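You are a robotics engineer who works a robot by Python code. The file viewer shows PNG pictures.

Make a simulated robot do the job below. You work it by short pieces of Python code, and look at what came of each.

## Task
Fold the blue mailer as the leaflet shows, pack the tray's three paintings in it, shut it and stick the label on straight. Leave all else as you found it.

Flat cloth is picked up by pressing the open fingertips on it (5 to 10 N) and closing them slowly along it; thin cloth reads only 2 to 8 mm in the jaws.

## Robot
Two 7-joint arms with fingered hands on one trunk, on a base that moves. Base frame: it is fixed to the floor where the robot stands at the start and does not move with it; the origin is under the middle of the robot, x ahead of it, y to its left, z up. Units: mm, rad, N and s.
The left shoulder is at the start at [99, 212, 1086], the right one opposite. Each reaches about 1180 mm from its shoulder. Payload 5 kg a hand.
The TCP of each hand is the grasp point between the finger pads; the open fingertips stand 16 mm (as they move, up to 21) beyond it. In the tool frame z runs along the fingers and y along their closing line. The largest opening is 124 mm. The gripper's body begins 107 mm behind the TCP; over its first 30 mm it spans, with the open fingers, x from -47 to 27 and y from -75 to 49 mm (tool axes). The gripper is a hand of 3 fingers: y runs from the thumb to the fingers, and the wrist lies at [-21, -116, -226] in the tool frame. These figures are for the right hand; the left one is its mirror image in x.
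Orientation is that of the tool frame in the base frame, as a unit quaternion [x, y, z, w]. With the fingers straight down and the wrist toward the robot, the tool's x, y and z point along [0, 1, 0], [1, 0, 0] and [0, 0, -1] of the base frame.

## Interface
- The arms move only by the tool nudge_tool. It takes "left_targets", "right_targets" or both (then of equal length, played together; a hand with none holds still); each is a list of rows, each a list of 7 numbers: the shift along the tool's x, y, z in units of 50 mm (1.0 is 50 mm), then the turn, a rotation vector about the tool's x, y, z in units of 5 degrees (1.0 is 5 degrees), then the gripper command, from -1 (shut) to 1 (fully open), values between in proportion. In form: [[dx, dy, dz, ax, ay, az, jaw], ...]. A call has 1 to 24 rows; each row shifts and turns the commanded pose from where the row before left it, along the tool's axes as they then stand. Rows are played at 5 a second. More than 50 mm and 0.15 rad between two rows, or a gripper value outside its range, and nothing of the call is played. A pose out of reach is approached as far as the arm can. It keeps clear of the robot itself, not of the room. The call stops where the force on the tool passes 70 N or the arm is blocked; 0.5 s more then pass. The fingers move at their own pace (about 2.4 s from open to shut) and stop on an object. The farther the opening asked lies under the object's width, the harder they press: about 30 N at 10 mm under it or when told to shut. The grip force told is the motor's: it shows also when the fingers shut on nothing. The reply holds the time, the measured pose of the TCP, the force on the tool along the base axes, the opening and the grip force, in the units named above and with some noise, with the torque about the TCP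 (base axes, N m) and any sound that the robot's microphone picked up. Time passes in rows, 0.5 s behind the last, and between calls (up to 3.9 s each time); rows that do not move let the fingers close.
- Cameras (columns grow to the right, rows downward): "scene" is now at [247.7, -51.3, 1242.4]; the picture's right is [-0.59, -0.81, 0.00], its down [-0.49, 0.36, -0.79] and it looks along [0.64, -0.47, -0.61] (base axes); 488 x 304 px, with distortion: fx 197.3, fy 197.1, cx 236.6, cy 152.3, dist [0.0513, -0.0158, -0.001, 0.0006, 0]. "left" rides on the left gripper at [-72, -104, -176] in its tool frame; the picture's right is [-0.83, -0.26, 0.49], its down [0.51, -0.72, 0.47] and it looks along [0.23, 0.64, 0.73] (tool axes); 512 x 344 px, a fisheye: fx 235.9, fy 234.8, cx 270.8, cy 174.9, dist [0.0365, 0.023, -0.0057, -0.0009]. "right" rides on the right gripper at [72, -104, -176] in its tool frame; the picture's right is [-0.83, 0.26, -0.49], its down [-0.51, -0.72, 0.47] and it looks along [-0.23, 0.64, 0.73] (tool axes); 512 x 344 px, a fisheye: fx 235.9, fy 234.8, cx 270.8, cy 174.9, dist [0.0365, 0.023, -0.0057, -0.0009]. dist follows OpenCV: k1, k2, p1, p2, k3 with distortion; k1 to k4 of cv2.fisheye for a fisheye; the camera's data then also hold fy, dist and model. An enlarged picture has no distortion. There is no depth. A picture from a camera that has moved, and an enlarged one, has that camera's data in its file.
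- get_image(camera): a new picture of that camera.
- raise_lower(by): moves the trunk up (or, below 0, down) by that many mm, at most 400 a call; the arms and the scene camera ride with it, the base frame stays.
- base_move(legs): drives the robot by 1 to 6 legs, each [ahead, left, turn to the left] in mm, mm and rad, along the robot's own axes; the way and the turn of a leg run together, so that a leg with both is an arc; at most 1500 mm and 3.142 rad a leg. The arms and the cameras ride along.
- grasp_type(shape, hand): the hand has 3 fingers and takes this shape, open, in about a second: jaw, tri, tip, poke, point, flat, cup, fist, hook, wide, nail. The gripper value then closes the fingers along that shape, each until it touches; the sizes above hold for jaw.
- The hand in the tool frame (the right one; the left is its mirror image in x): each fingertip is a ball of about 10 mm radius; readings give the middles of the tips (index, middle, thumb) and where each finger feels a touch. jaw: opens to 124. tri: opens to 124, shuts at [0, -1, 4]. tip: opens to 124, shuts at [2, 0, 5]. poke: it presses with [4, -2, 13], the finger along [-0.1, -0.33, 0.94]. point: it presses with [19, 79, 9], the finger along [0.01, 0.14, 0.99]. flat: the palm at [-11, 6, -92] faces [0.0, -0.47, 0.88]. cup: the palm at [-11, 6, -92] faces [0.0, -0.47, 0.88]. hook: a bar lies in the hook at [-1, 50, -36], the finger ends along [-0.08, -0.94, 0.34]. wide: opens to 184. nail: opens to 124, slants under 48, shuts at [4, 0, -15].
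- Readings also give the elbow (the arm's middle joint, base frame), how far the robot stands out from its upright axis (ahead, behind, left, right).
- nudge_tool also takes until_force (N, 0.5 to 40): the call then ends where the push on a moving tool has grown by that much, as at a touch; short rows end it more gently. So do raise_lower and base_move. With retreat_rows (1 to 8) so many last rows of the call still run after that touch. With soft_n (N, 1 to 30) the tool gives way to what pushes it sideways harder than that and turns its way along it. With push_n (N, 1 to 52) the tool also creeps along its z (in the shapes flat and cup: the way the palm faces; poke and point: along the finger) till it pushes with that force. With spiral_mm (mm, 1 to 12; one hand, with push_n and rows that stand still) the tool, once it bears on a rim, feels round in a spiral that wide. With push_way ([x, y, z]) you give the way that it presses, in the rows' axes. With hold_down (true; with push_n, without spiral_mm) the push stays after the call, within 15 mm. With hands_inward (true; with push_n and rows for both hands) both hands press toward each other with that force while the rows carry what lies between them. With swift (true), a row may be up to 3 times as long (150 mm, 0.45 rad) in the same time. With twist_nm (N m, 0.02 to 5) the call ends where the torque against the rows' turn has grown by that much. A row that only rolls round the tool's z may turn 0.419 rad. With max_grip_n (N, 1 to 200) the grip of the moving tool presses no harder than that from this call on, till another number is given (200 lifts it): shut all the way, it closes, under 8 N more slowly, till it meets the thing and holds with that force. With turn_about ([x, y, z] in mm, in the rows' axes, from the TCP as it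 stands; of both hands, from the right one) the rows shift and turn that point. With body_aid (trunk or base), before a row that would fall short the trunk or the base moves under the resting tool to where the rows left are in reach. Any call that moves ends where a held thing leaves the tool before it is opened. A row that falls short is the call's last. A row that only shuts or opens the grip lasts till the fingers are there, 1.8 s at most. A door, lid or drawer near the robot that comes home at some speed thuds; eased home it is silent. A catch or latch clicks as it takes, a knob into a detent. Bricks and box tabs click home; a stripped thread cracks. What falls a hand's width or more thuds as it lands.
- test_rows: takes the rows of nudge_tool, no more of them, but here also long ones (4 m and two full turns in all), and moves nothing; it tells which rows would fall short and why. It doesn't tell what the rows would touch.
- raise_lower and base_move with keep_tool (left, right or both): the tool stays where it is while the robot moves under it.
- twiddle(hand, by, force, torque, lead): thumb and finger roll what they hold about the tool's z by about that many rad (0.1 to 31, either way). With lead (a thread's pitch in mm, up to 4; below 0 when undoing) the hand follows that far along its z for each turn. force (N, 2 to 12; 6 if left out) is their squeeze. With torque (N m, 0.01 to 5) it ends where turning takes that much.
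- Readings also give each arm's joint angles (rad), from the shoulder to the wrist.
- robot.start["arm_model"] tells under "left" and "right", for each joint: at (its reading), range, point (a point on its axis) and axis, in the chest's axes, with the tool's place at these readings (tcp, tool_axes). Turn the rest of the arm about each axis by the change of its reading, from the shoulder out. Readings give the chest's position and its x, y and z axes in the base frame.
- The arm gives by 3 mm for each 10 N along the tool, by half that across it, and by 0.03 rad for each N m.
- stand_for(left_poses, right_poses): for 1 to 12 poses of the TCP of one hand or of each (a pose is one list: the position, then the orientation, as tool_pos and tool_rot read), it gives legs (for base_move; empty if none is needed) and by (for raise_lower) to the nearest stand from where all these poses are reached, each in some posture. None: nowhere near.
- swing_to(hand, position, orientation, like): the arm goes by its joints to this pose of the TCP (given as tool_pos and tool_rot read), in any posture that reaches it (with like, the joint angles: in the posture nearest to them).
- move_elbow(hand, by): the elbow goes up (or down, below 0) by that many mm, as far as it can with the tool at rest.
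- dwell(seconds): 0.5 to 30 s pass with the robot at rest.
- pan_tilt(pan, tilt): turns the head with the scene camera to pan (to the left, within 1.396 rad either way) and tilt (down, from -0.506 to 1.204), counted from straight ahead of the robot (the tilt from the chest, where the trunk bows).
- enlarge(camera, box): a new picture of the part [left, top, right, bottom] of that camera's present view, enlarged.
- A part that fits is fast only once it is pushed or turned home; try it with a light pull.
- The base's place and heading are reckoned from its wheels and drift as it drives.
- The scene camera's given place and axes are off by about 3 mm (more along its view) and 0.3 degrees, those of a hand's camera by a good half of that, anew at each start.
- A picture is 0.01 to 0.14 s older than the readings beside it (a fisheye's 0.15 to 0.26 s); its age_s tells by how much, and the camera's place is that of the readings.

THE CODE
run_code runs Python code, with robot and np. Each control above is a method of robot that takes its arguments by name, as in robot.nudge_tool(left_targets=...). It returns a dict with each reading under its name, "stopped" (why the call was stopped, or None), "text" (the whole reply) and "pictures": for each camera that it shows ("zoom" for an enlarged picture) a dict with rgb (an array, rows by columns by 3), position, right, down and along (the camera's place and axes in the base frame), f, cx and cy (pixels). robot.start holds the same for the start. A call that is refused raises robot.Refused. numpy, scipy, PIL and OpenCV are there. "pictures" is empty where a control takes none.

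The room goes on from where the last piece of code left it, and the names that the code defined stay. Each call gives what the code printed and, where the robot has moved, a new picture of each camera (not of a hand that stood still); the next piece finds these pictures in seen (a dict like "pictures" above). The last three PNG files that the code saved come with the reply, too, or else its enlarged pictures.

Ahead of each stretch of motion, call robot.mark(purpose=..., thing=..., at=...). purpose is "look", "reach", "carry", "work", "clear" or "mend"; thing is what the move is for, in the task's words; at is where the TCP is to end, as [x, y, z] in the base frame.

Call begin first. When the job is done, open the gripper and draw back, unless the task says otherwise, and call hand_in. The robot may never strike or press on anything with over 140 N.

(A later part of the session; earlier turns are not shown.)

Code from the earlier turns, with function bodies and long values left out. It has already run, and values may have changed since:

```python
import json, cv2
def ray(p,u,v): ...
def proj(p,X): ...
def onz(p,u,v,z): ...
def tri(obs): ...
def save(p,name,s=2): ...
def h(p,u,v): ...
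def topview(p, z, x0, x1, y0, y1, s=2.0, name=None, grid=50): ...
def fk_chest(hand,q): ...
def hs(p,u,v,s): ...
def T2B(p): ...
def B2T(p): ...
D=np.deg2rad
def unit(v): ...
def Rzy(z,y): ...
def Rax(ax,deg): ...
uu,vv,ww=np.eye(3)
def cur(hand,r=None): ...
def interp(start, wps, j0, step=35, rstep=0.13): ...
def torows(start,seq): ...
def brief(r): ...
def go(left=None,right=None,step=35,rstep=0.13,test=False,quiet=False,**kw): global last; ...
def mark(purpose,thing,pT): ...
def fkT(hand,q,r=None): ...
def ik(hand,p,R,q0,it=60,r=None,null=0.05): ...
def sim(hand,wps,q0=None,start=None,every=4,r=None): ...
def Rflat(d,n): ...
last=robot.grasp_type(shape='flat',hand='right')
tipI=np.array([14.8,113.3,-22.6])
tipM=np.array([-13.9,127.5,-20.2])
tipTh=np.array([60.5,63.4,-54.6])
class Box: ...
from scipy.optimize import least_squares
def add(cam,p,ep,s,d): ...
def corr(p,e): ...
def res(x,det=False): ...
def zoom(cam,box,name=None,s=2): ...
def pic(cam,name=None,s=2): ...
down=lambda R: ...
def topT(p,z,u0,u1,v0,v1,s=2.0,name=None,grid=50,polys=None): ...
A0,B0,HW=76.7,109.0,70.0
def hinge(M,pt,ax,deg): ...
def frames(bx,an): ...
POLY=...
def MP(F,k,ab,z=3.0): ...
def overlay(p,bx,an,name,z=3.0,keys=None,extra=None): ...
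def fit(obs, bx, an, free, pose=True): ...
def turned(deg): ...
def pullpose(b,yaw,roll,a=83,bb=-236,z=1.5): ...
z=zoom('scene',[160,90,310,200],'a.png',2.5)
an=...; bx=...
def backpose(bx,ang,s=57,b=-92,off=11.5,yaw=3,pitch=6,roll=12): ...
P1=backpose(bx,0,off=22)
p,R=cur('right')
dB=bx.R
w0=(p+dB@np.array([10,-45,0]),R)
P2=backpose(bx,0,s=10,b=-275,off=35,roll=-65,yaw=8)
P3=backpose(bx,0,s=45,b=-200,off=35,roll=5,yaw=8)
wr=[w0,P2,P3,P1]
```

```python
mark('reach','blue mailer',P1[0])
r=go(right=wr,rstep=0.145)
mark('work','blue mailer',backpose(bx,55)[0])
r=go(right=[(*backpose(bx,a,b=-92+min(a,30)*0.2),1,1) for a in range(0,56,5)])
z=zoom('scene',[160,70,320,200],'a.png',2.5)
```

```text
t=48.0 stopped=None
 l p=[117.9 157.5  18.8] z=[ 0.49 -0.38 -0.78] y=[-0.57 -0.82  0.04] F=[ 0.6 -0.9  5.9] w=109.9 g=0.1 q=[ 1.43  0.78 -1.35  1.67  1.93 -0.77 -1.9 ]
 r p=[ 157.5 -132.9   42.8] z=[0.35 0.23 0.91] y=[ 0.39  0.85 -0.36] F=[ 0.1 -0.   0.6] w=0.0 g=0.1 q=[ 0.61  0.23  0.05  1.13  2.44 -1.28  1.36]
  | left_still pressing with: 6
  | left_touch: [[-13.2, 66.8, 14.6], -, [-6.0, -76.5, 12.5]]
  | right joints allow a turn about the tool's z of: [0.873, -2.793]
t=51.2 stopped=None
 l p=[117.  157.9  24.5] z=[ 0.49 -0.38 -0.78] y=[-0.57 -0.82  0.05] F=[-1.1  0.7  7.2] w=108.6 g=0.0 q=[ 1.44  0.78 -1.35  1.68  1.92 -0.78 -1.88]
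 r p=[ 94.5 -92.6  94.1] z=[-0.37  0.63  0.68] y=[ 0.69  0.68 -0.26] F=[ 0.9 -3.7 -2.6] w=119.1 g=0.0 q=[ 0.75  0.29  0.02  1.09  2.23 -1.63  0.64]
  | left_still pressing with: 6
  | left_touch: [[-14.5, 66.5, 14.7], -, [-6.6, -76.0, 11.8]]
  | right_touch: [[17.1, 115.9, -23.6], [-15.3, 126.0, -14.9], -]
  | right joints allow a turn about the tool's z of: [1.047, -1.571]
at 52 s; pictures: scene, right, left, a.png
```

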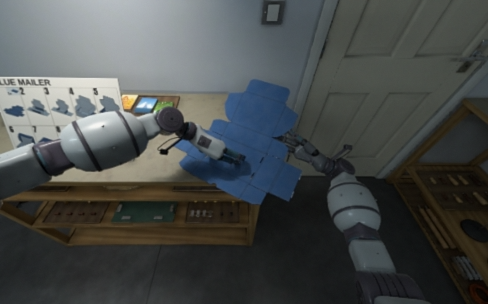

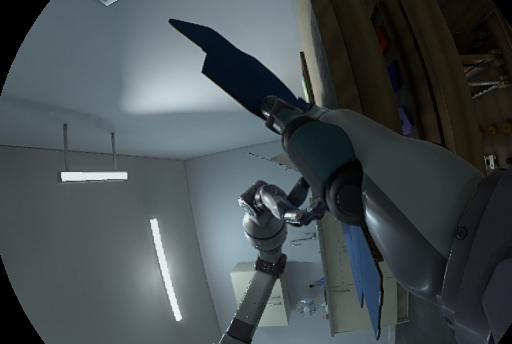

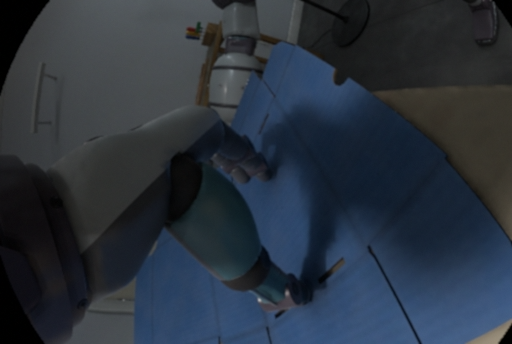

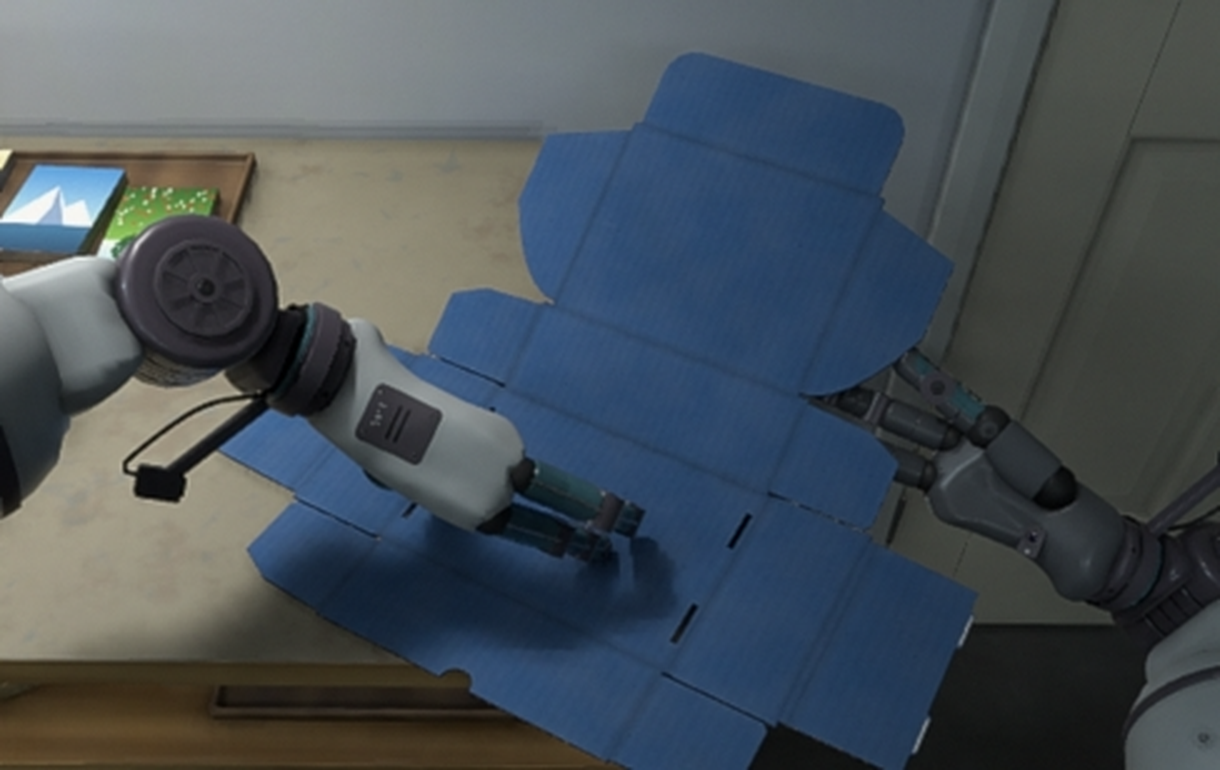

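```python
class Box:
    def __init__(s,u,v,deg,z=0,ra=0,rb=0): s.c=np.array([u,v,z*1.]); s.deg=deg; s.ra=ra; s.rb=rb; s.R=Rax(ww,deg)@Rax(uu,ra)@Rax(vv,rb)
    def P(s,p): return s.c+s.R@np.array(p,float)
    def W(s,p,R,*rest): return (s.P(p),s.R@R,*rest)
    def inv(s,p): return s.R.T@(np.array(p,float)-s.c)
def fit(obs,bx,an,free,pose=3):
    def un(x):
        b=Box(*x[:pose]) if pose else bx; a=dict(an); a.update(dict(zip(free,x[pose:]))); return b,a
    def f(x):
        b,a=un(x); F=frames(b,a); out=[]
        for o in obs:
            p,uv,k,ab=o[:4]; s=p.get('s',2); out+=list((proj(p,[T2B(MP(F,k,ab,o[4] if len(o)>4 else 3.0))])[0]+.5)*s-.5-np.array(uv))
        return np.array(out+list((x-x0)*1e-2))
    x0=np.array([bx.c[0],bx.c[1],bx.deg,0,0,0][:pose]+[an.get(k,0) for k in free],float)
    so=least_squares(f,x0); b,a=un(so.x)
    print('box %.1f %.1f %.2f'%(b.c[0],b.c[1],b.deg),np.round(so.x[3:pose],1),{k:round(float(a[k]),1) for k in free},'res',np.round(f(so.x)[:2*len(obs)],0)); return b,a
bx=Box(bx.c[0],bx.c[1],bx.deg)
zr_=zoom('right',[150,0,400,340],'b.png',2)
bt,at=fit([(z,(739,531),'base',(40.6,-101.8)),(z,(684,623),'base',(-40.6,-101.8)),(z,(978,595),'Ri',(71,-255)),(z,(953,262),'fR',(268,-158.5)),(z,(547,134),'fL',(268,158.5)),(z,(248,549),'eFL',(-130,177)),(z,(897,458),'eBR',(130,-177)),(z,(451,294),'eBL',(130,177)),(z,(779,726),'R',(-77,-179)),(z,(873,536),'R',(77,-179)),(z,(296,498),'L',(-77,179)),(z,(553,304),'lid',(147,96.5)),(z,(803,395),'lid',(147,-96.5)),(z,(637,124),'lid',(295,96.5)),(z,(884,201),'lid',(295,-96.5)),(z,(504,385),'B',(77,105.5)),(z,(317,612),'F',(-146.6,105.5))],bx,dict(B=40),['B','lid','F','R','L'],pose=6)
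overlay(z,bt,at,'a.png')
F=frames(bt,at); print([np.round(MP(F,'base',ab,0)) for ab in POLY['base']])
p,R=cur('right'); print([bt.inv(p+R@np.array(t)) for t in last['right_fingertips']], last['right_fingertips'])
```

```text
box 111.1 121.2 -29.12 [ 6.9 -0.  -4.6] {'B': 28.3, 'lid': 1.2, 'F': 6.2, 'R': -3.8, 'L': -0.6} res [ 2. -2.  3. -0.  1. -1.  1.  1.  1.  0. -1.  1.  4.  2.  2. -3. -3.  1. -2.  1. -0.  0.  1.  1. -6. -0. -2.  1. -2. -1. -0.  1.  1. -1.]
[array([-9., 63.,  1.]), array([125., -11.,  13.]), array([231., 179.,  13.]), array([ 97., 254.,   1.])]
[array([155.272, -96.41 ,  32.647]), array([128.412, -83.068,  15.578]), array([ 186.712, -153.338,   49.062])] [[15.3, 119.1, -31.1], [-16.6, 129.7, -23.3], [51.2, 69.4, -58.3]]
at 54 s; pictures: b.png, a.png
```

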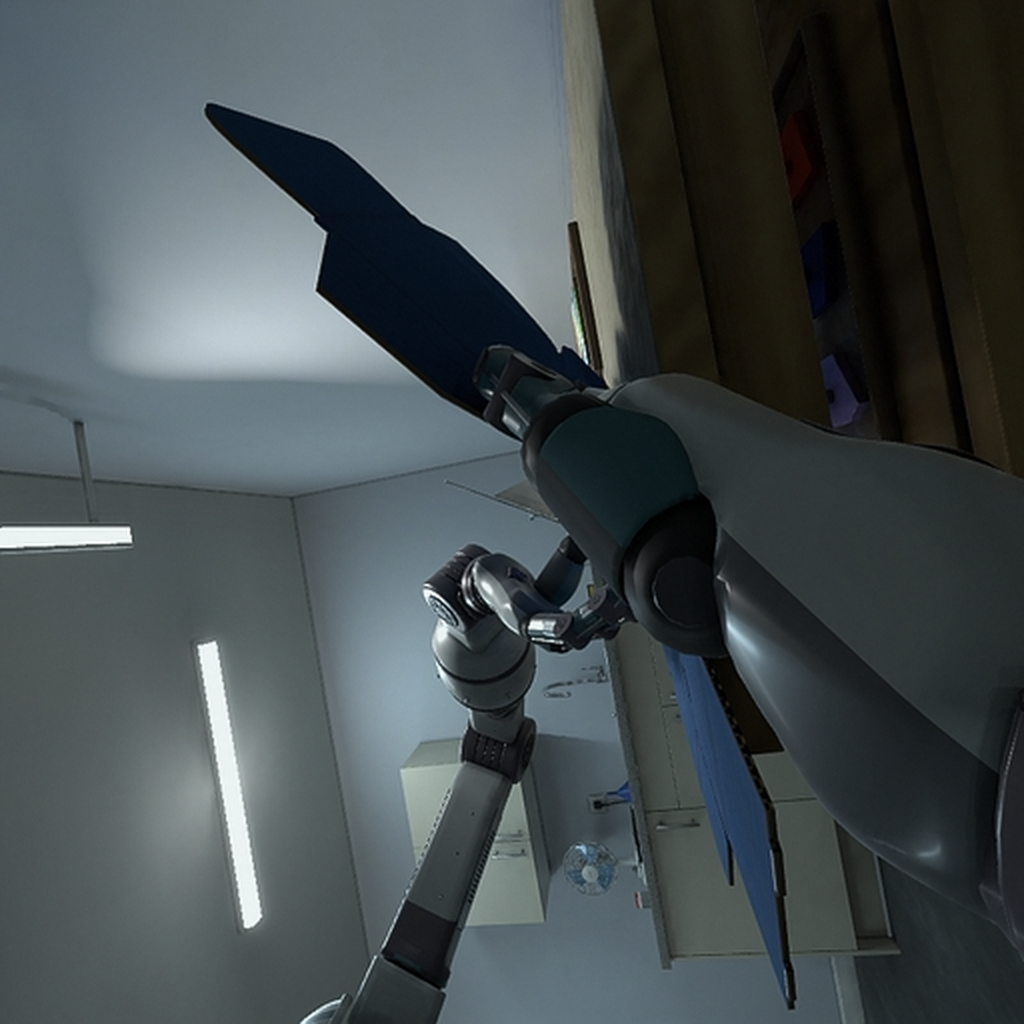

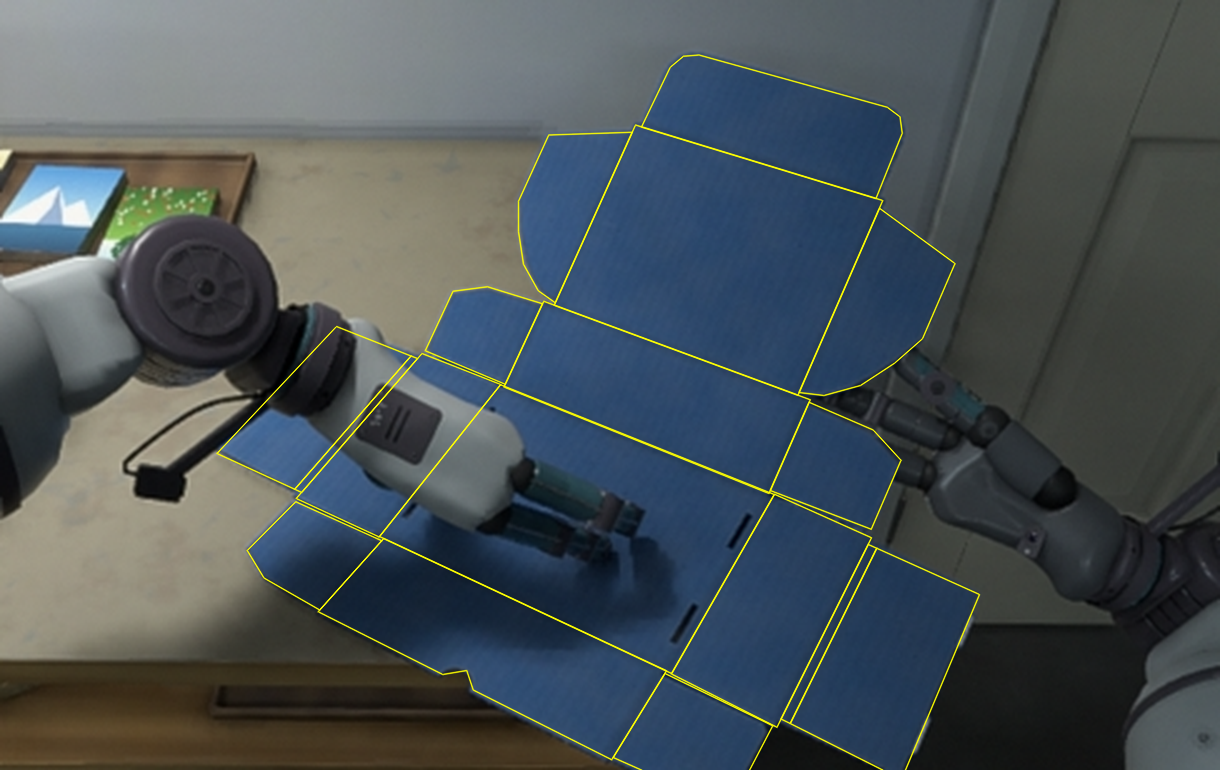

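```python
p,R=cur('left')
mark('work','blue mailer',p)
r=robot.nudge_tool(left_targets=[[0,0,0,0,0,0,1]]*4,push_n=13,push_way=down(R),hold_down=True); last=r; brief(r); print(r['left_fingertips'])
bx=Box(112,121,-29)
mark('work','blue mailer',backpose(bx,95)[0])
r=go(right=[(*backpose(bx,a,b=-84,s=59,off=11.5-min(a-55,15)*0.4,roll=12+(a-55)*0.2),1,1) for a in range(60,96,5)])
print(r['left_fingertips'],r['right_fingertips'])
z=zoom('scene',[160,70,320,200],'a.png',2.5)
```

```text
t=55.4 stopped=None
 l p=[117.4 159.5  20.3] z=[ 0.49 -0.38 -0.79] y=[-0.56 -0.82  0.04] F=[-2.7  1.2 10.1] w=109.4 g=0.0 q=[ 1.43  0.78 -1.35  1.68  1.92 -0.77 -1.88]
 r p=[ 95.  -94.   94.7] z=[-0.37  0.63  0.69] y=[ 0.68  0.69 -0.27] F=[ 0.6 -0.2 -3.9] w=119.1 g=0.2 q=[ 0.75  0.29  0.02  1.09  2.23 -1.64  0.65]
  | left_mean force: [-2.36, 0.0, 8.98]
  | left_still pressing with: 13
  | left_touch: [[-12.8, 68.7, 15.3], -, [-7.1, -75.8, 11.6]]
  | right_mean force: [0.78, -0.65, -2.93]
  | right_touch: [[15.8, 115.8, -22.9], [-13.8, 128.0, -16.4], -]
  | left joints allow a turn about the tool's z of: [3.491, -2.269]
[[-8.4, 60.7, 5.9], [15.4, 71.7, 4.7], [-2.2, -68.3, 0.6]]
t=57.7 stopped=None
 l p=[116.7 158.6  19.7] z=[ 0.49 -0.38 -0.78] y=[-0.57 -0.82  0.05] F=[-3.8  1.9 11.4] w=108.2 g=0.1 q=[ 1.42  0.78 -1.34  1.67  1.92 -0.78 -1.9 ]
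 r p=[ 32.6 -56.8  90. ] z=[-0.6   0.76  0.24] y=[ 0.77  0.63 -0.07] F=[ 3.  -1.8 -2.5] w=0.1 g=0.2 q=[ 0.7   0.33  0.    1.3   2.04 -1.67  0.26]
  | left_still pressing with: 13
  | left_touch: [[-14.2, 71.0, 13.8], -, [-6.4, -74.6, 11.5]]
  | right_touch: [-, [-16.1, 128.3, -15.4], -]
  | right joints allow a turn about the tool's z of: [2.094, -1.222]
[[-8.2, 63.2, 5.8], [15.4, 71.7, 4.7], [-0.5, -66.9, 0.6]] [[16.3, 118.5, -29.9], [-15.2, 131.0, -22.8], [50.7, 68.6, -58.0]]
at 58 s; pictures: scene, right, left, a.png
```

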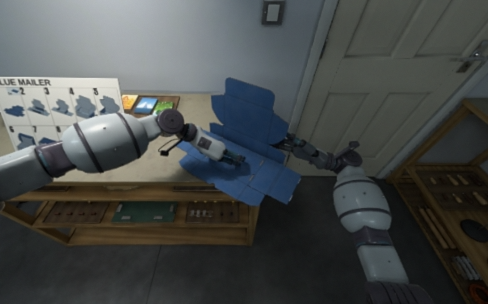

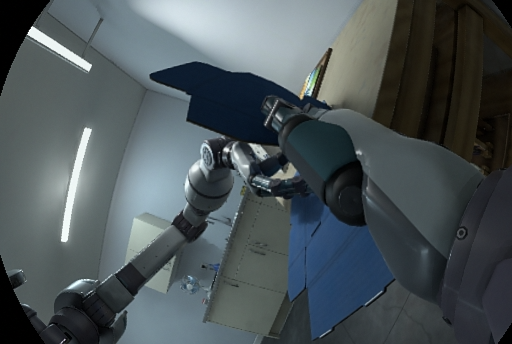

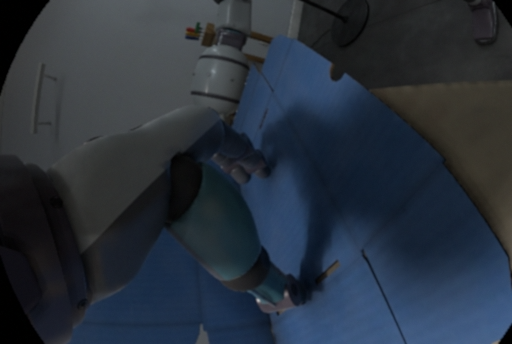

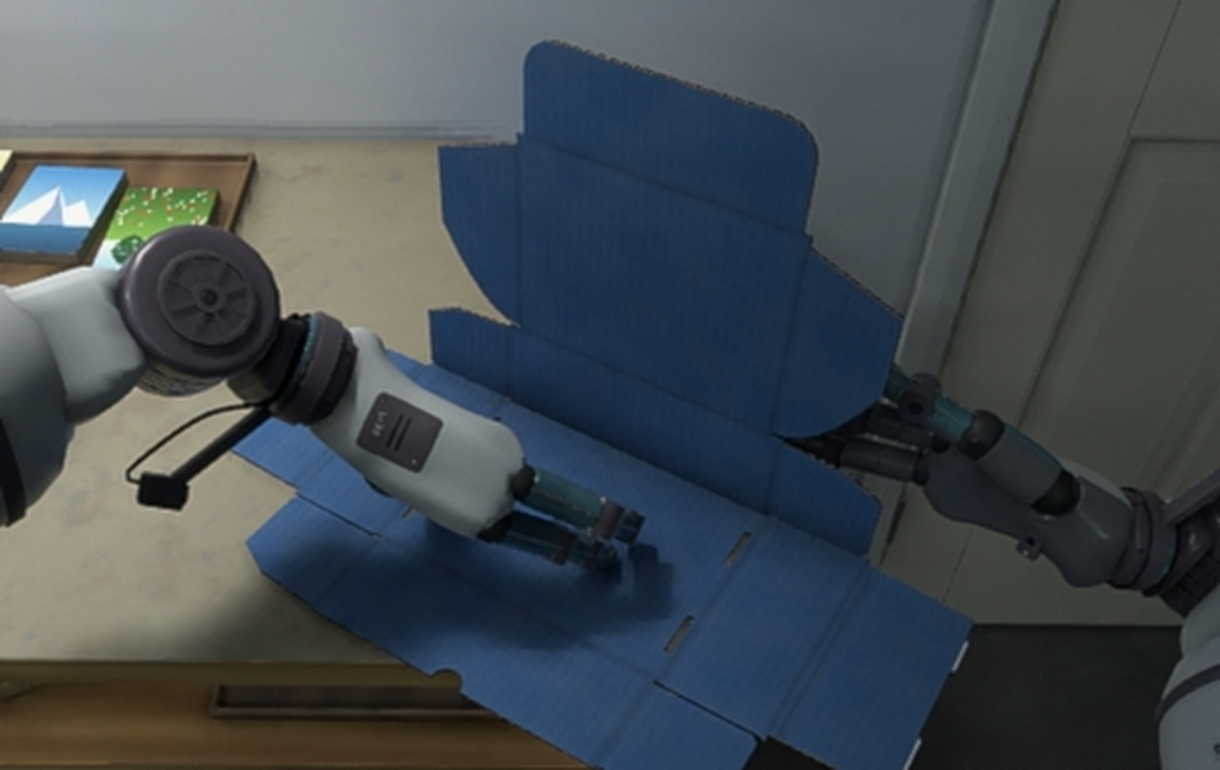

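```python
bt,at=fit([(z,(738,549),'base',(40.6,-101.8)),(z,(679,634),'base',(-40.6,-101.8)),(z,(973,623),'Ri',(71,-255)),(z,(902,320),'fR',(268,-158.5)),(z,(439,149),'fL',(268,158.5)),(z,(246,543),'eFL',(-130,177)),(z,(879,508),'eBR',(130,-177)),(z,(429,312),'eBL',(130,177)),(z,(768,738),'R',(-77,-179)),(z,(870,562),'R',(77,-179)),(z,(296,496),'L',(-77,179)),(z,(518,326),'lid',(147,96.5)),(z,(776,434),'lid',(147,-96.5)),(z,(518,135),'lid',(295,96.5)),(z,(810,236),'lid',(295,-96.5))],bx,dict(B=80),['B','lid'],pose=6)
p,R=cur('right'); print([bt.inv(p+R@np.array(t)) for t in last['right_fingertips']])
p,R=cur('left'); print([bt.inv(p+R@np.array(t)) for t in last['left_fingertips']], bt.inv(p+R@np.array([21,-116,-226])))
overlay(z,bt,at,'a.png')
```

```text
box 105.2 122.8 -31.73 [ 1.4 -0.1  0.7] {'B': 84.3, 'lid': 2.9} res [-0.  1. -0.  2.  4. -5.  3. -2.  0. -2. -2.  2.  4. -3.  0. -1. -4. -0. -2. -0. -1. -3.  3.  4. -5.  2.  1.  2. -1.  4.]
[array([101.29 , -89.393,  89.738]), array([ 91.383, -74.851,  59.916]), array([ 118.995, -146.208,  120.094])]
[array([-15.35 , -26.905,  11.514]), array([  1.896, -35.586,  27.566]), array([ -5.823, 103.146,  14.402])] [-128.209  167.403  201.787]
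at 58 s; pictures: a.png
```

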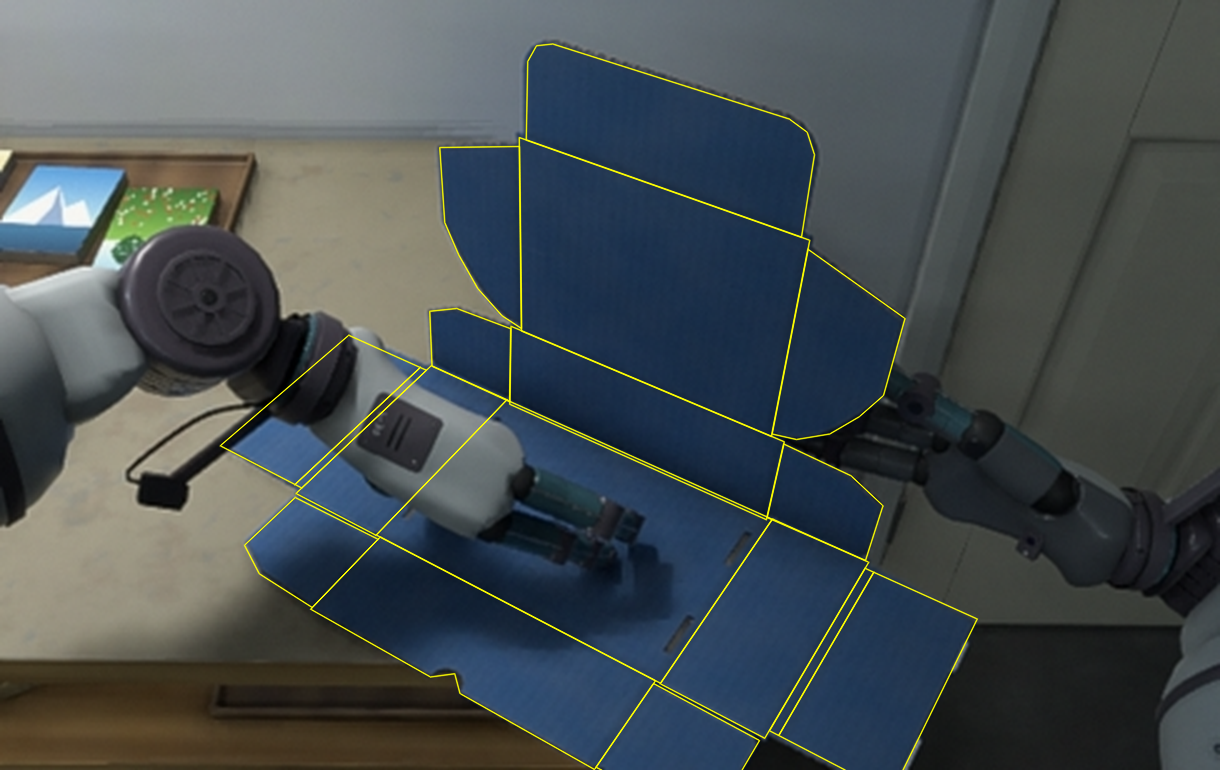

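```python
bx=Box(103.5,123,-32.3)
wr=[(*backpose(bx,a,b=-80,s=59,off=6,roll=20+(a-95)*0.2),1,1) for a in range(96,124,5)]
mark('work','blue mailer',wr[-1][0])
r=go(right=wr)
z1=zoom('scene',[160,70,320,200],'a.png',2.5)
r=go(right=[(*backpose(bx,a,b=-80,s=59,off=12,roll=20),1,1) for a in range(115,64,-10)])
z=zoom('scene',[160,70,320,200],'b.png',2.5)
```

```text
t=60.5 stopped=None
 l p=[115.2 157.5  19. ] z=[ 0.49 -0.38 -0.78] y=[-0.57 -0.82  0.05] F=[-5.2 -0.3 12.9] w=108.7 g=0.1 q=[ 1.42  0.78 -1.34  1.67  1.92 -0.78 -1.9 ]
 r p=[-12.2 -32.5  63.7] z=[-0.59  0.8  -0.1 ] y=[0.8  0.6  0.05] F=[ 2.8 -2.   0.8] w=0.1 g=0.1 q=[ 0.6   0.35  0.    1.52  1.88 -1.59  0.04]
  | left_still pressing with: 13
  | left_touch: [[-13.9, 72.5, 13.2], -, [-5.1, -74.9, 11.6]]
  | right_touch: [-, [-16.9, 128.9, -16.9], -]
  | right joints allow a turn about the tool's z of: [2.967, -1.396]
t=65.0 stopped=None
 l p=[116.2 157.1  19.3] z=[ 0.49 -0.38 -0.78] y=[-0.57 -0.82  0.04] F=[-3.6 -0.7 11.4] w=108.1 g=0.1 q=[ 1.42  0.78 -1.34  1.67  1.92 -0.77 -1.89]
 r p=[ 64.7 -76.8 102.4] z=[-0.36  0.66  0.66] y=[ 0.72  0.65 -0.25] F=[-0.4 -0.1  0. ] w=0.1 g=0.1 q=[ 0.66  0.27  0.05  1.24  2.21 -1.57  0.65]
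  | left_still pressing with: 13
  | left_touch: [[-12.8, 71.4, 14.4], -, [-5.3, -75.6, 11.6]]
  | right joints allow a turn about the tool's z of: [1.396, -1.745]
at 66 s; pictures: scene, right, a.png, b.png
```

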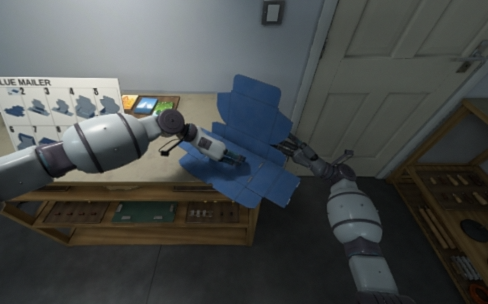

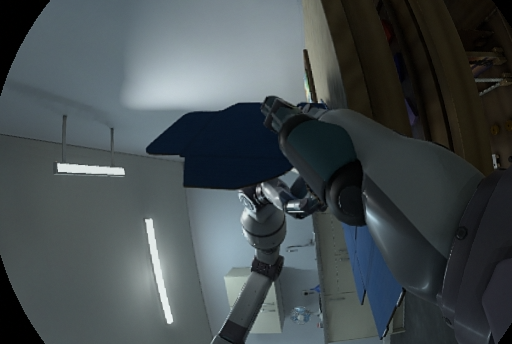

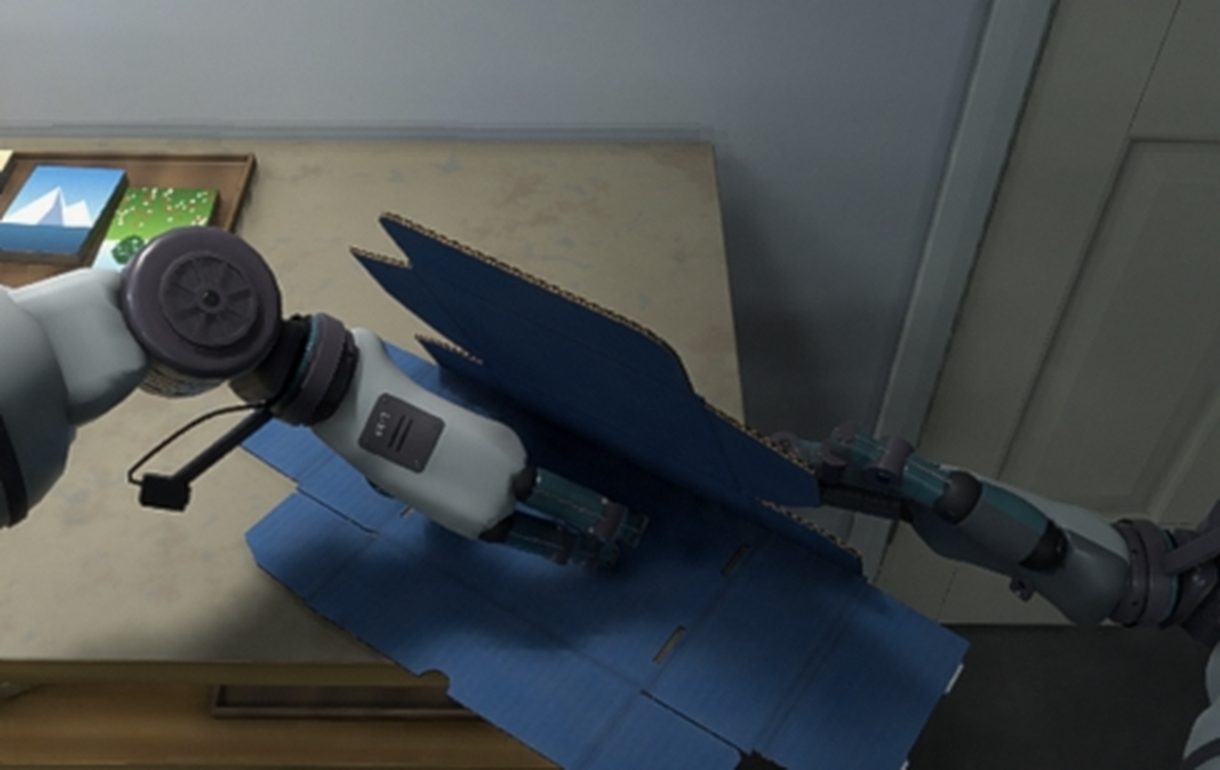

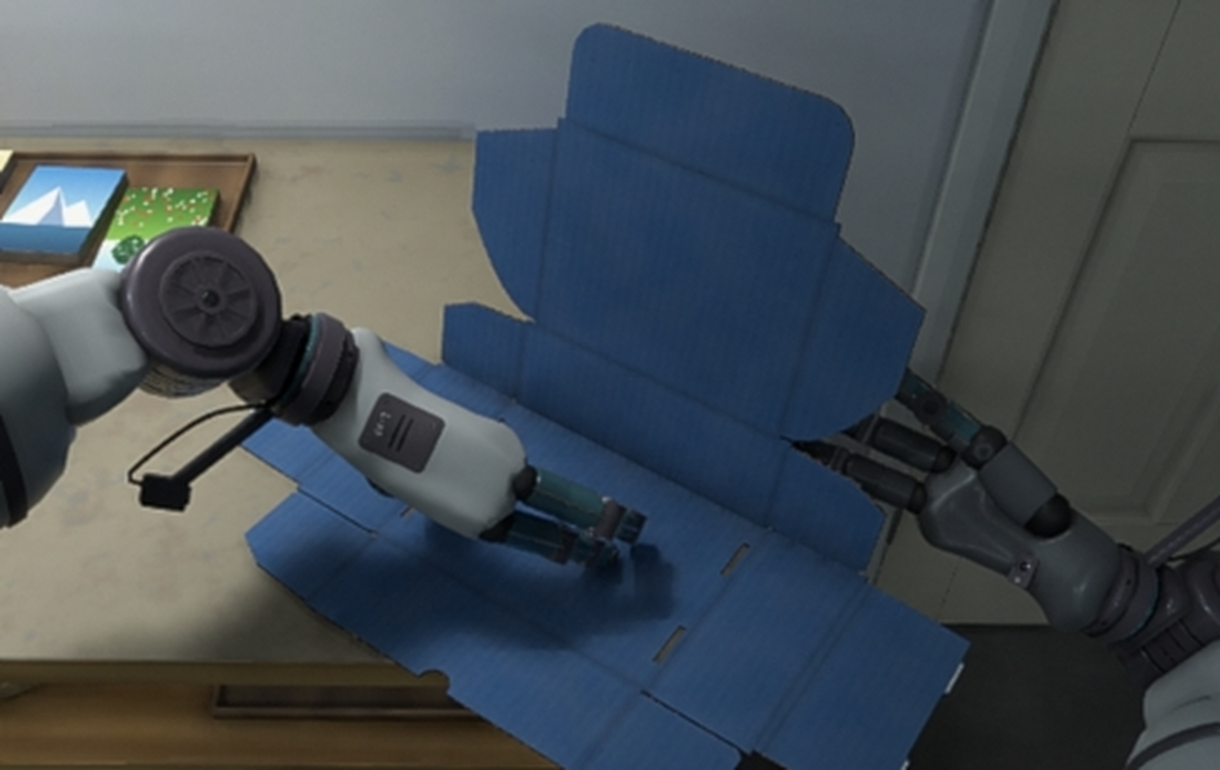

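```python
base=[(z,(735,560),'base',(40.6,-101.8)),(z,(668,645),'base',(-40.6,-101.8)),(z,(970,643),'Ri',(71,-255)),(z,(245,537),'eFL',(-130,177)),(z,(753,753),'R',(-77,-179)),(z,(867,578),'R',(77,-179)),(z,(298,492),'L',(-77,179))]
bx,an=fit(base+[(z,(925,310),'fR',(268,-158.5)),(z,(477,132),'fL',(268,158.5)),(z,(883,515),'eBR',(130,-177)),(z,(444,308),'eBL',(130,177)),(z,(536,320),'lid',(147,96.5)),(z,(783,437),'lid',(147,-96.5)),(z,(558,120),'lid',(295,96.5)),(z,(839,226),'lid',(295,-96.5))],bx,dict(B=75),['B','lid'])
fit([(z1,(817,480),'fR',(268,-158.5)),(z1,(350,251),'fL',(268,158.5)),(z1,(416,339),'eBL',(130,177)),(z1,(411,269),'lid',(295,96.5)),(z1,(704,403),'lid',(295,-96.5))],bx,dict(B=110),['B','lid'],pose=0)
overlay(z,bx,an,'a.png')
```

```text
box 101.8 124.5 -34.32 [] {'B': 73.8, 'lid': 3.7} res [-0.  0.  1.  1.  3. -4. -2.  3. -4. -0. -1. -1. -1. -3.  0. -0.  2.  0.  3. -2.  1. -3.  1.  6. -4.  1.  2.  2. -1.  2.]
box 101.8 124.5 -34.32 [] {'B': 115.8, 'lid': 1.1} res [-4. -8. -3.  1. -3. -1. -3. -2. -4.  0.]
at 66 s; pictures: a.png
```

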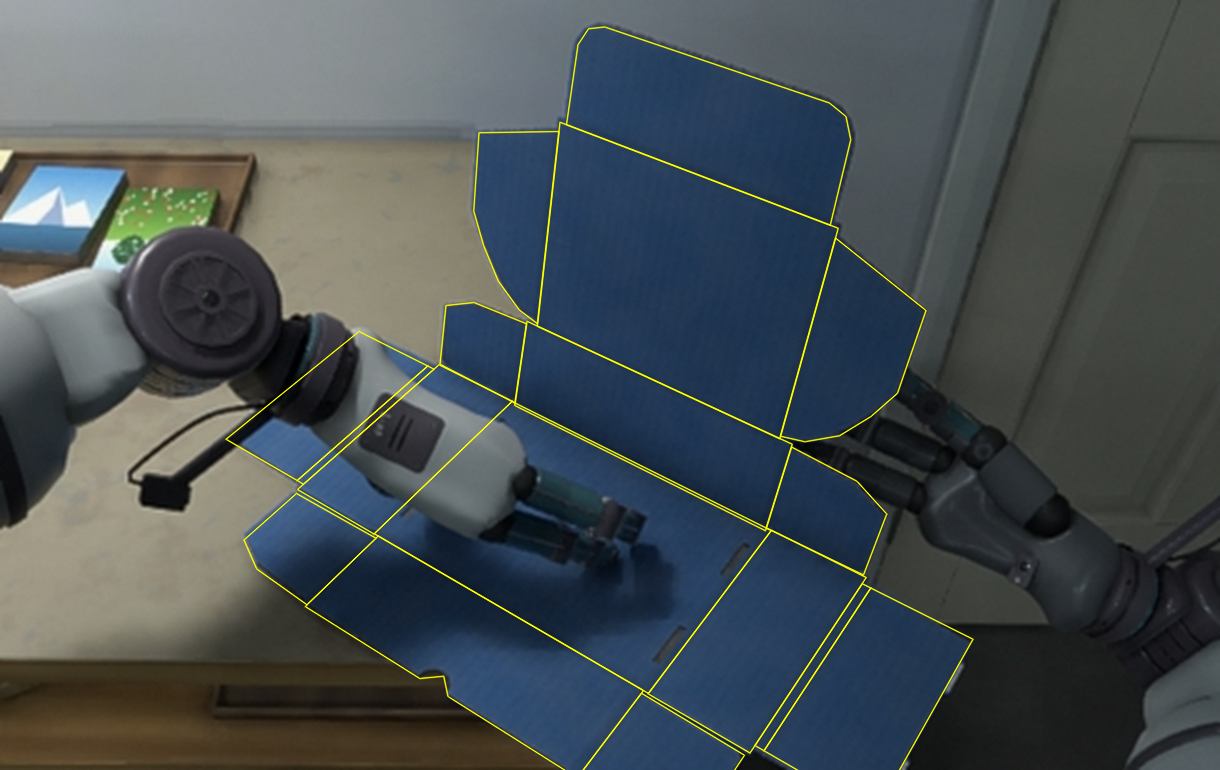

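```python
b2=Box(bx.c[0]-0.5,bx.c[1],bx.deg-0.4)
wr=[(*backpose(b2,a,b=-76,s=59,off=6,roll=20+max(0,a-95)*0.25),1,1) for a in (73,81,89,97,105,112,119,125,130,134)]
mark('work','blue mailer',wr[-1][0])
r=go(right=wr)
z1=zoom('scene',[160,70,320,200],'a.png',2.5)
r=go(right=[(*backpose(b2,a,b=-78,s=59,off=14,roll=25),1,1) for a in range(126,77,-8)])
z=zoom('scene',[160,70,320,200],'b.png',2.5)
```

```text
t=68.8 stopped=None
 l p=[116.3 157.   19.4] z=[ 0.49 -0.38 -0.78] y=[-0.56 -0.82  0.05] F=[-3.7 -0.3 12.8] w=108.0 g=0.0 q=[ 1.42  0.78 -1.34  1.67  1.92 -0.77 -1.9 ]
 r p=[-25.8 -14.2  46.3] z=[-0.52  0.82 -0.24] y=[0.83 0.55 0.09] F=[ 3.6 -3.4  3.3] w=0.1 g=0.1 q=[ 0.53  0.35  0.01  1.63  1.77 -1.5  -0.03]
  | left_still pressing with: 13
  | left_touch: [[-14.5, 70.5, 14.1], -, [-5.2, -75.0, 12.0]]
  | right_touch: [-, [-17.8, 130.6, -19.3], -]
  | right joints allow a turn about the tool's z of: [3.491, -1.571]
t=71.8 stopped=None
 l p=[116.7 157.4  19.5] z=[ 0.49 -0.38 -0.78] y=[-0.56 -0.82  0.05] F=[-2.5 -0.  13. ] w=108.5 g=0.1 q=[ 1.42  0.78 -1.34  1.67  1.92 -0.77 -1.9 ]
 r p=[ 40.8 -63.1 106.2] z=[-0.41  0.72  0.56] y=[ 0.76  0.61 -0.23] F=[ 0.3 -0.5  0.2] w=0.1 g=0.1 q=[ 0.61  0.28  0.05  1.35  2.15 -1.54  0.57]
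  | left_still pressing with: 13
  | left_touch: [[-13.3, 71.0, 13.7], -, [-4.8, -74.5, 12.0]]
  | right joints allow a turn about the tool's z of: [1.571, -1.745]
at 72 s; pictures: scene, right, a.png, b.png
```

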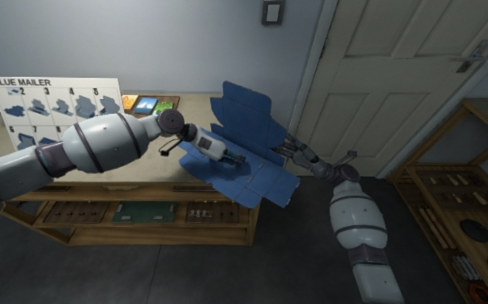

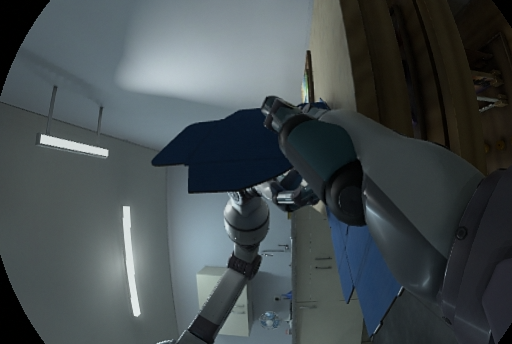

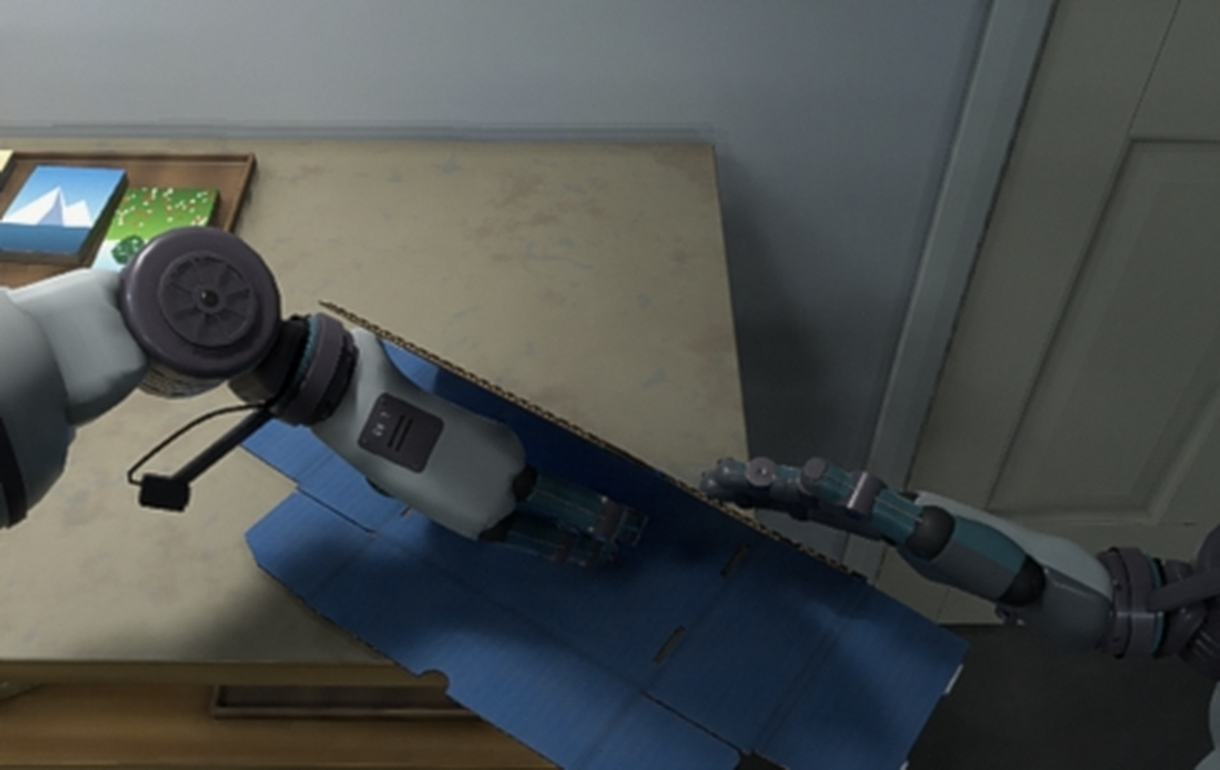

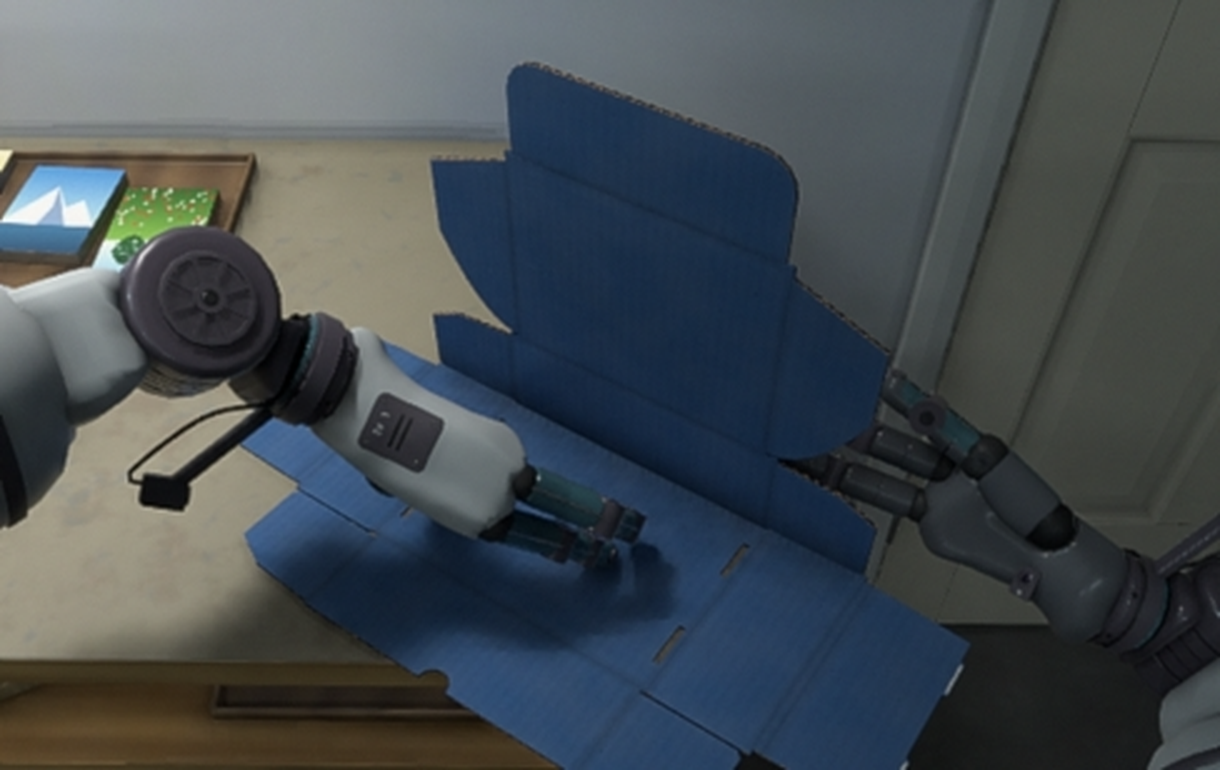

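```python
lidobs=lambda z,pts:[(z,uv,k,ab) for uv,(k,ab) in zip(pts,[('fR',(268,-158.5)),('fL',(268,158.5)),('eBR',(130,-177)),('eBL',(130,177)),('lid',(147,96.5)),('lid',(147,-96.5)),('lid',(295,96.5)),('lid',(295,-96.5))]) if uv]
o2=lidobs(z,[(890,361),(431,161),(873,531),(434,317),(513,333),(777,458),(506,154),(795,269)])
b_,an=fit(o2,bx,dict(B=88),['B','lid'],pose=0)
fit(lidobs(z1,[None,(320,302),None,None,None,None,None,None]),bx,dict(B=125),['B'],pose=0)
overlay(z,bx,an,'a.png')
z2=zoom('scene',[160,70,320,200]); print(np.abs(z2['rgb'].astype(int)-z['rgb']).mean(), last['time'])
cv2.imwrite('b.png',np.clip(np.abs(z2['rgb'].astype(int)-z['rgb'])*4,0,255).astype(np.uint8))
```

```text
box 101.8 124.5 -34.32 [] {'B': 90.6, 'lid': 1.0} res [ -0.  -9.  -1.  -1.   3.  -3.  -2.  -2.   6.   6. -13.  -3.  -1.   1.  -3.   2.]
box 101.8 124.5 -34.32 [] {'B': 126.9} res [-1. -0.]
0.9855603754169328 71.8
at 74 s; pictures: a.png, b.png
```

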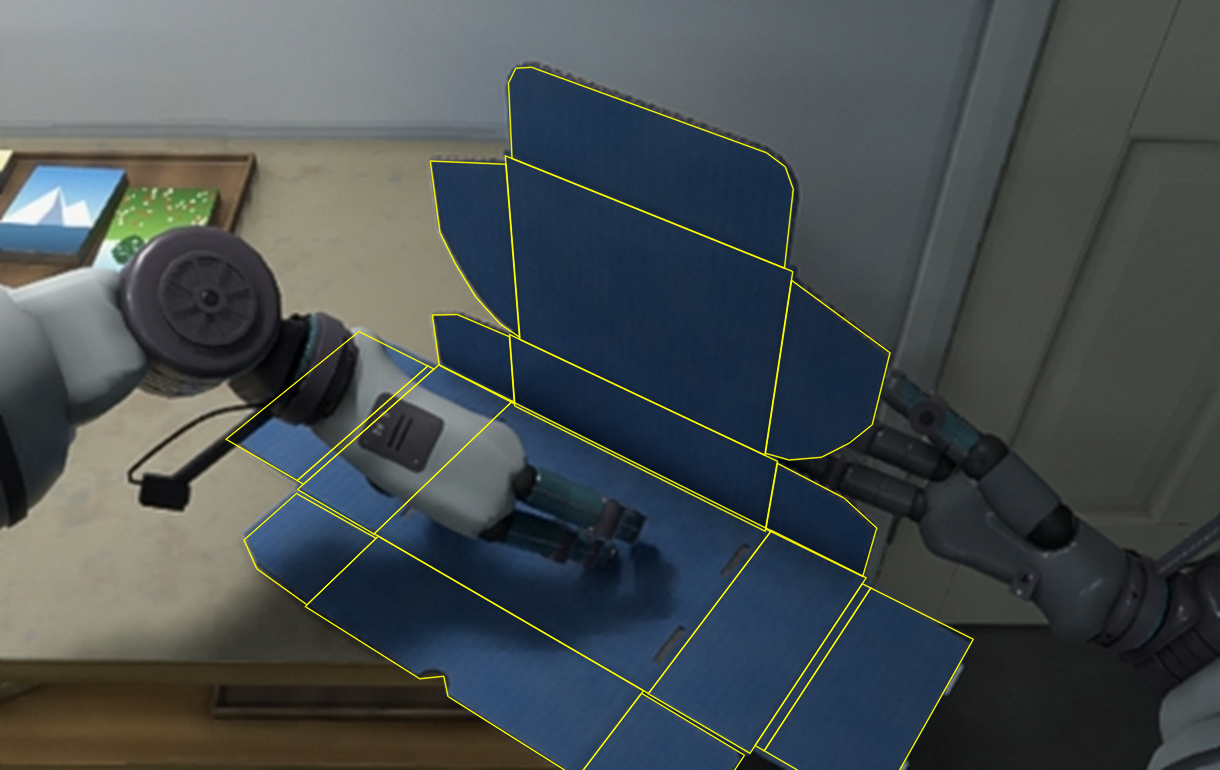

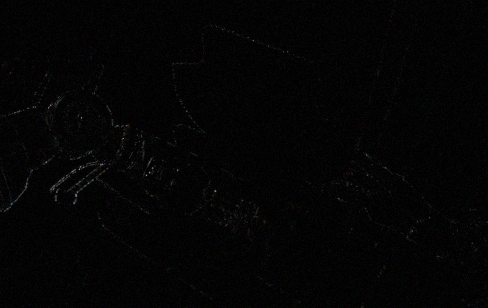

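```python
an=dict(B=91,lid=0.5)
def dirv(az,el): return np.array([np.cos(D(az))*np.cos(D(el)),np.sin(D(az))*np.cos(D(el)),np.sin(D(el))])
def flatpose(bx,tip,az,el,roll=0,hand='right',ref=None):
    # fingers point along az (0 = +a, 90 = +b) and el; roll 0 = palm down, positive = thumb up; tip = middle fingertip
    d=dirv(az,el); s=1 if hand=='right' else -1
    R=Rax(d,s*roll)@Rflat(d,-ww); t=(tipM if ref is None else ref)*np.array([s,1,1])
    return bx.W(np.array(tip,float)-R@t,R)
def ftip(ang,s=57,off=11.5,b=-62): return np.array([-A0,b,1.5])+Rax(vv,ang)@np.array([-s,0,-off])
Rh2=Rax(uu,-1.3)@Rax(vv,-10)@Rzy(-ww,-vv)
p,R=cur('left')
wl=[(p+[0,0,8],R,1,1),bx.W((5,35,27),Rh2,1,6),bx.W((5,35,19),Rh2,1,2)]
p,R=cur('right'); print(bx.inv(p+R@tipM))
wr=[(p+bx.R@np.array([0,-70,0]),R),flatpose(bx,(85,-205,58),88,0,75),flatpose(bx,(-40,-190,52),75,0,40),flatpose(bx,(-170,-110,36),62,6,5),flatpose(bx,(-176,-88,-20),62,8,0),flatpose(bx,ftip(0,off=21),62,8,0)]
print(bx.P(ftip(0)))
wf=[(*flatpose(bx,ftip(a,s=58,off=11.5-min(a,30)*0.18),62,8-a*0.2,0),1,1) for a in range(0,134,7)]
go(left=wl,right=wr,test=True); go(right=wr+wf,test=True); _=sim('right',wr+wf,every=5)
```

```text
[ 98.508 -78.201  54.941]
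[-43.53  148.697 -10.   ]
26 rows: every row is in reach
left fingertips at the last pose, as now bent (base frame): [[682.0, -531.0, 826.0], [697.0, -552.0, 831.0], [752.0, -422.0, 829.0]]
right fingertips at the last pose, as now bent (base frame): [[522.0, -477.0, 803.0], [550.0, -497.0, 806.0], [455.0, -477.0, 797.0]]
46 rows: every row is in reach
right fingertips at the last pose, as now bent (base frame): [[604.0, -522.0, 876.0], [632.0, -542.0, 872.0], [540.0, -520.0, 896.0]]
4 [ -28. -124.   83.] q [ 0.49  0.45  0.09  1.48  2.13 -1.56  0.26] err 0.0 0.00 elbow [-460. -304.   36.] wrist [ -22. -371.   21.]
9 [ -86. -109.   41.] q [ 0.29  0.52  0.15  1.79  1.89 -1.34 -0.16] err 0.0 0.00 elbow [-547. -336.   47.] wrist [-106. -360.   78.]
14 [-164.   -4.   -9.] q [-0.07  0.36  0.09  2.25  1.3  -0.91 -0.38] err 0.0 0.00 elbow [-706. -268.   48.] wrist [-270. -208.   99.]
19 [-187.  113.  -81.] q [-0.26  0.09 -0.25  2.25  0.54 -0.41 -0.62] err 0.0 0.00 elbow [-800. -130.   64.] wrist [-373.  -16.   36.]
24 [-134.  119.  -91.] q [-0.14  0.07 -0.26  2.18  0.44 -0.45 -0.55] err 0.0 0.00 elbow [-750. -118.   34.] wrist [-322.   -4.   29.]
29 [-134.  107.  -41.] q [-0.09  0.07 -0.27  2.33  0.25 -0.74 -0.34] err 0.0 0.00 elbow [-729. -117.   24.] wrist [-307.   -8.  104.]
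34 [-118.   87.   -7.] q [ 0.05  0.14 -0.28  2.4   0.18 -1.02 -0.16] err 0.0 0.00 elbow [-666. -151.    4.] wrist [-275.  -19.  163.]
39 [-95.  64.   8.] q [ 0.21  0.22 -0.29  2.39  0.22 -1.25 -0.05] err 0.0 0.00 elbow [-592. -190.   -5.] wrist [-232.  -31.  199.]
42 [-82.  52.   7.] q [ 0.29  0.27 -0.31  2.36  0.26 -1.34  0.01] err 0.0 0.00 elbow [-552. -213.   -3.] wrist [-207.  -37.  210.]
at 77 s; pictures: scene
```

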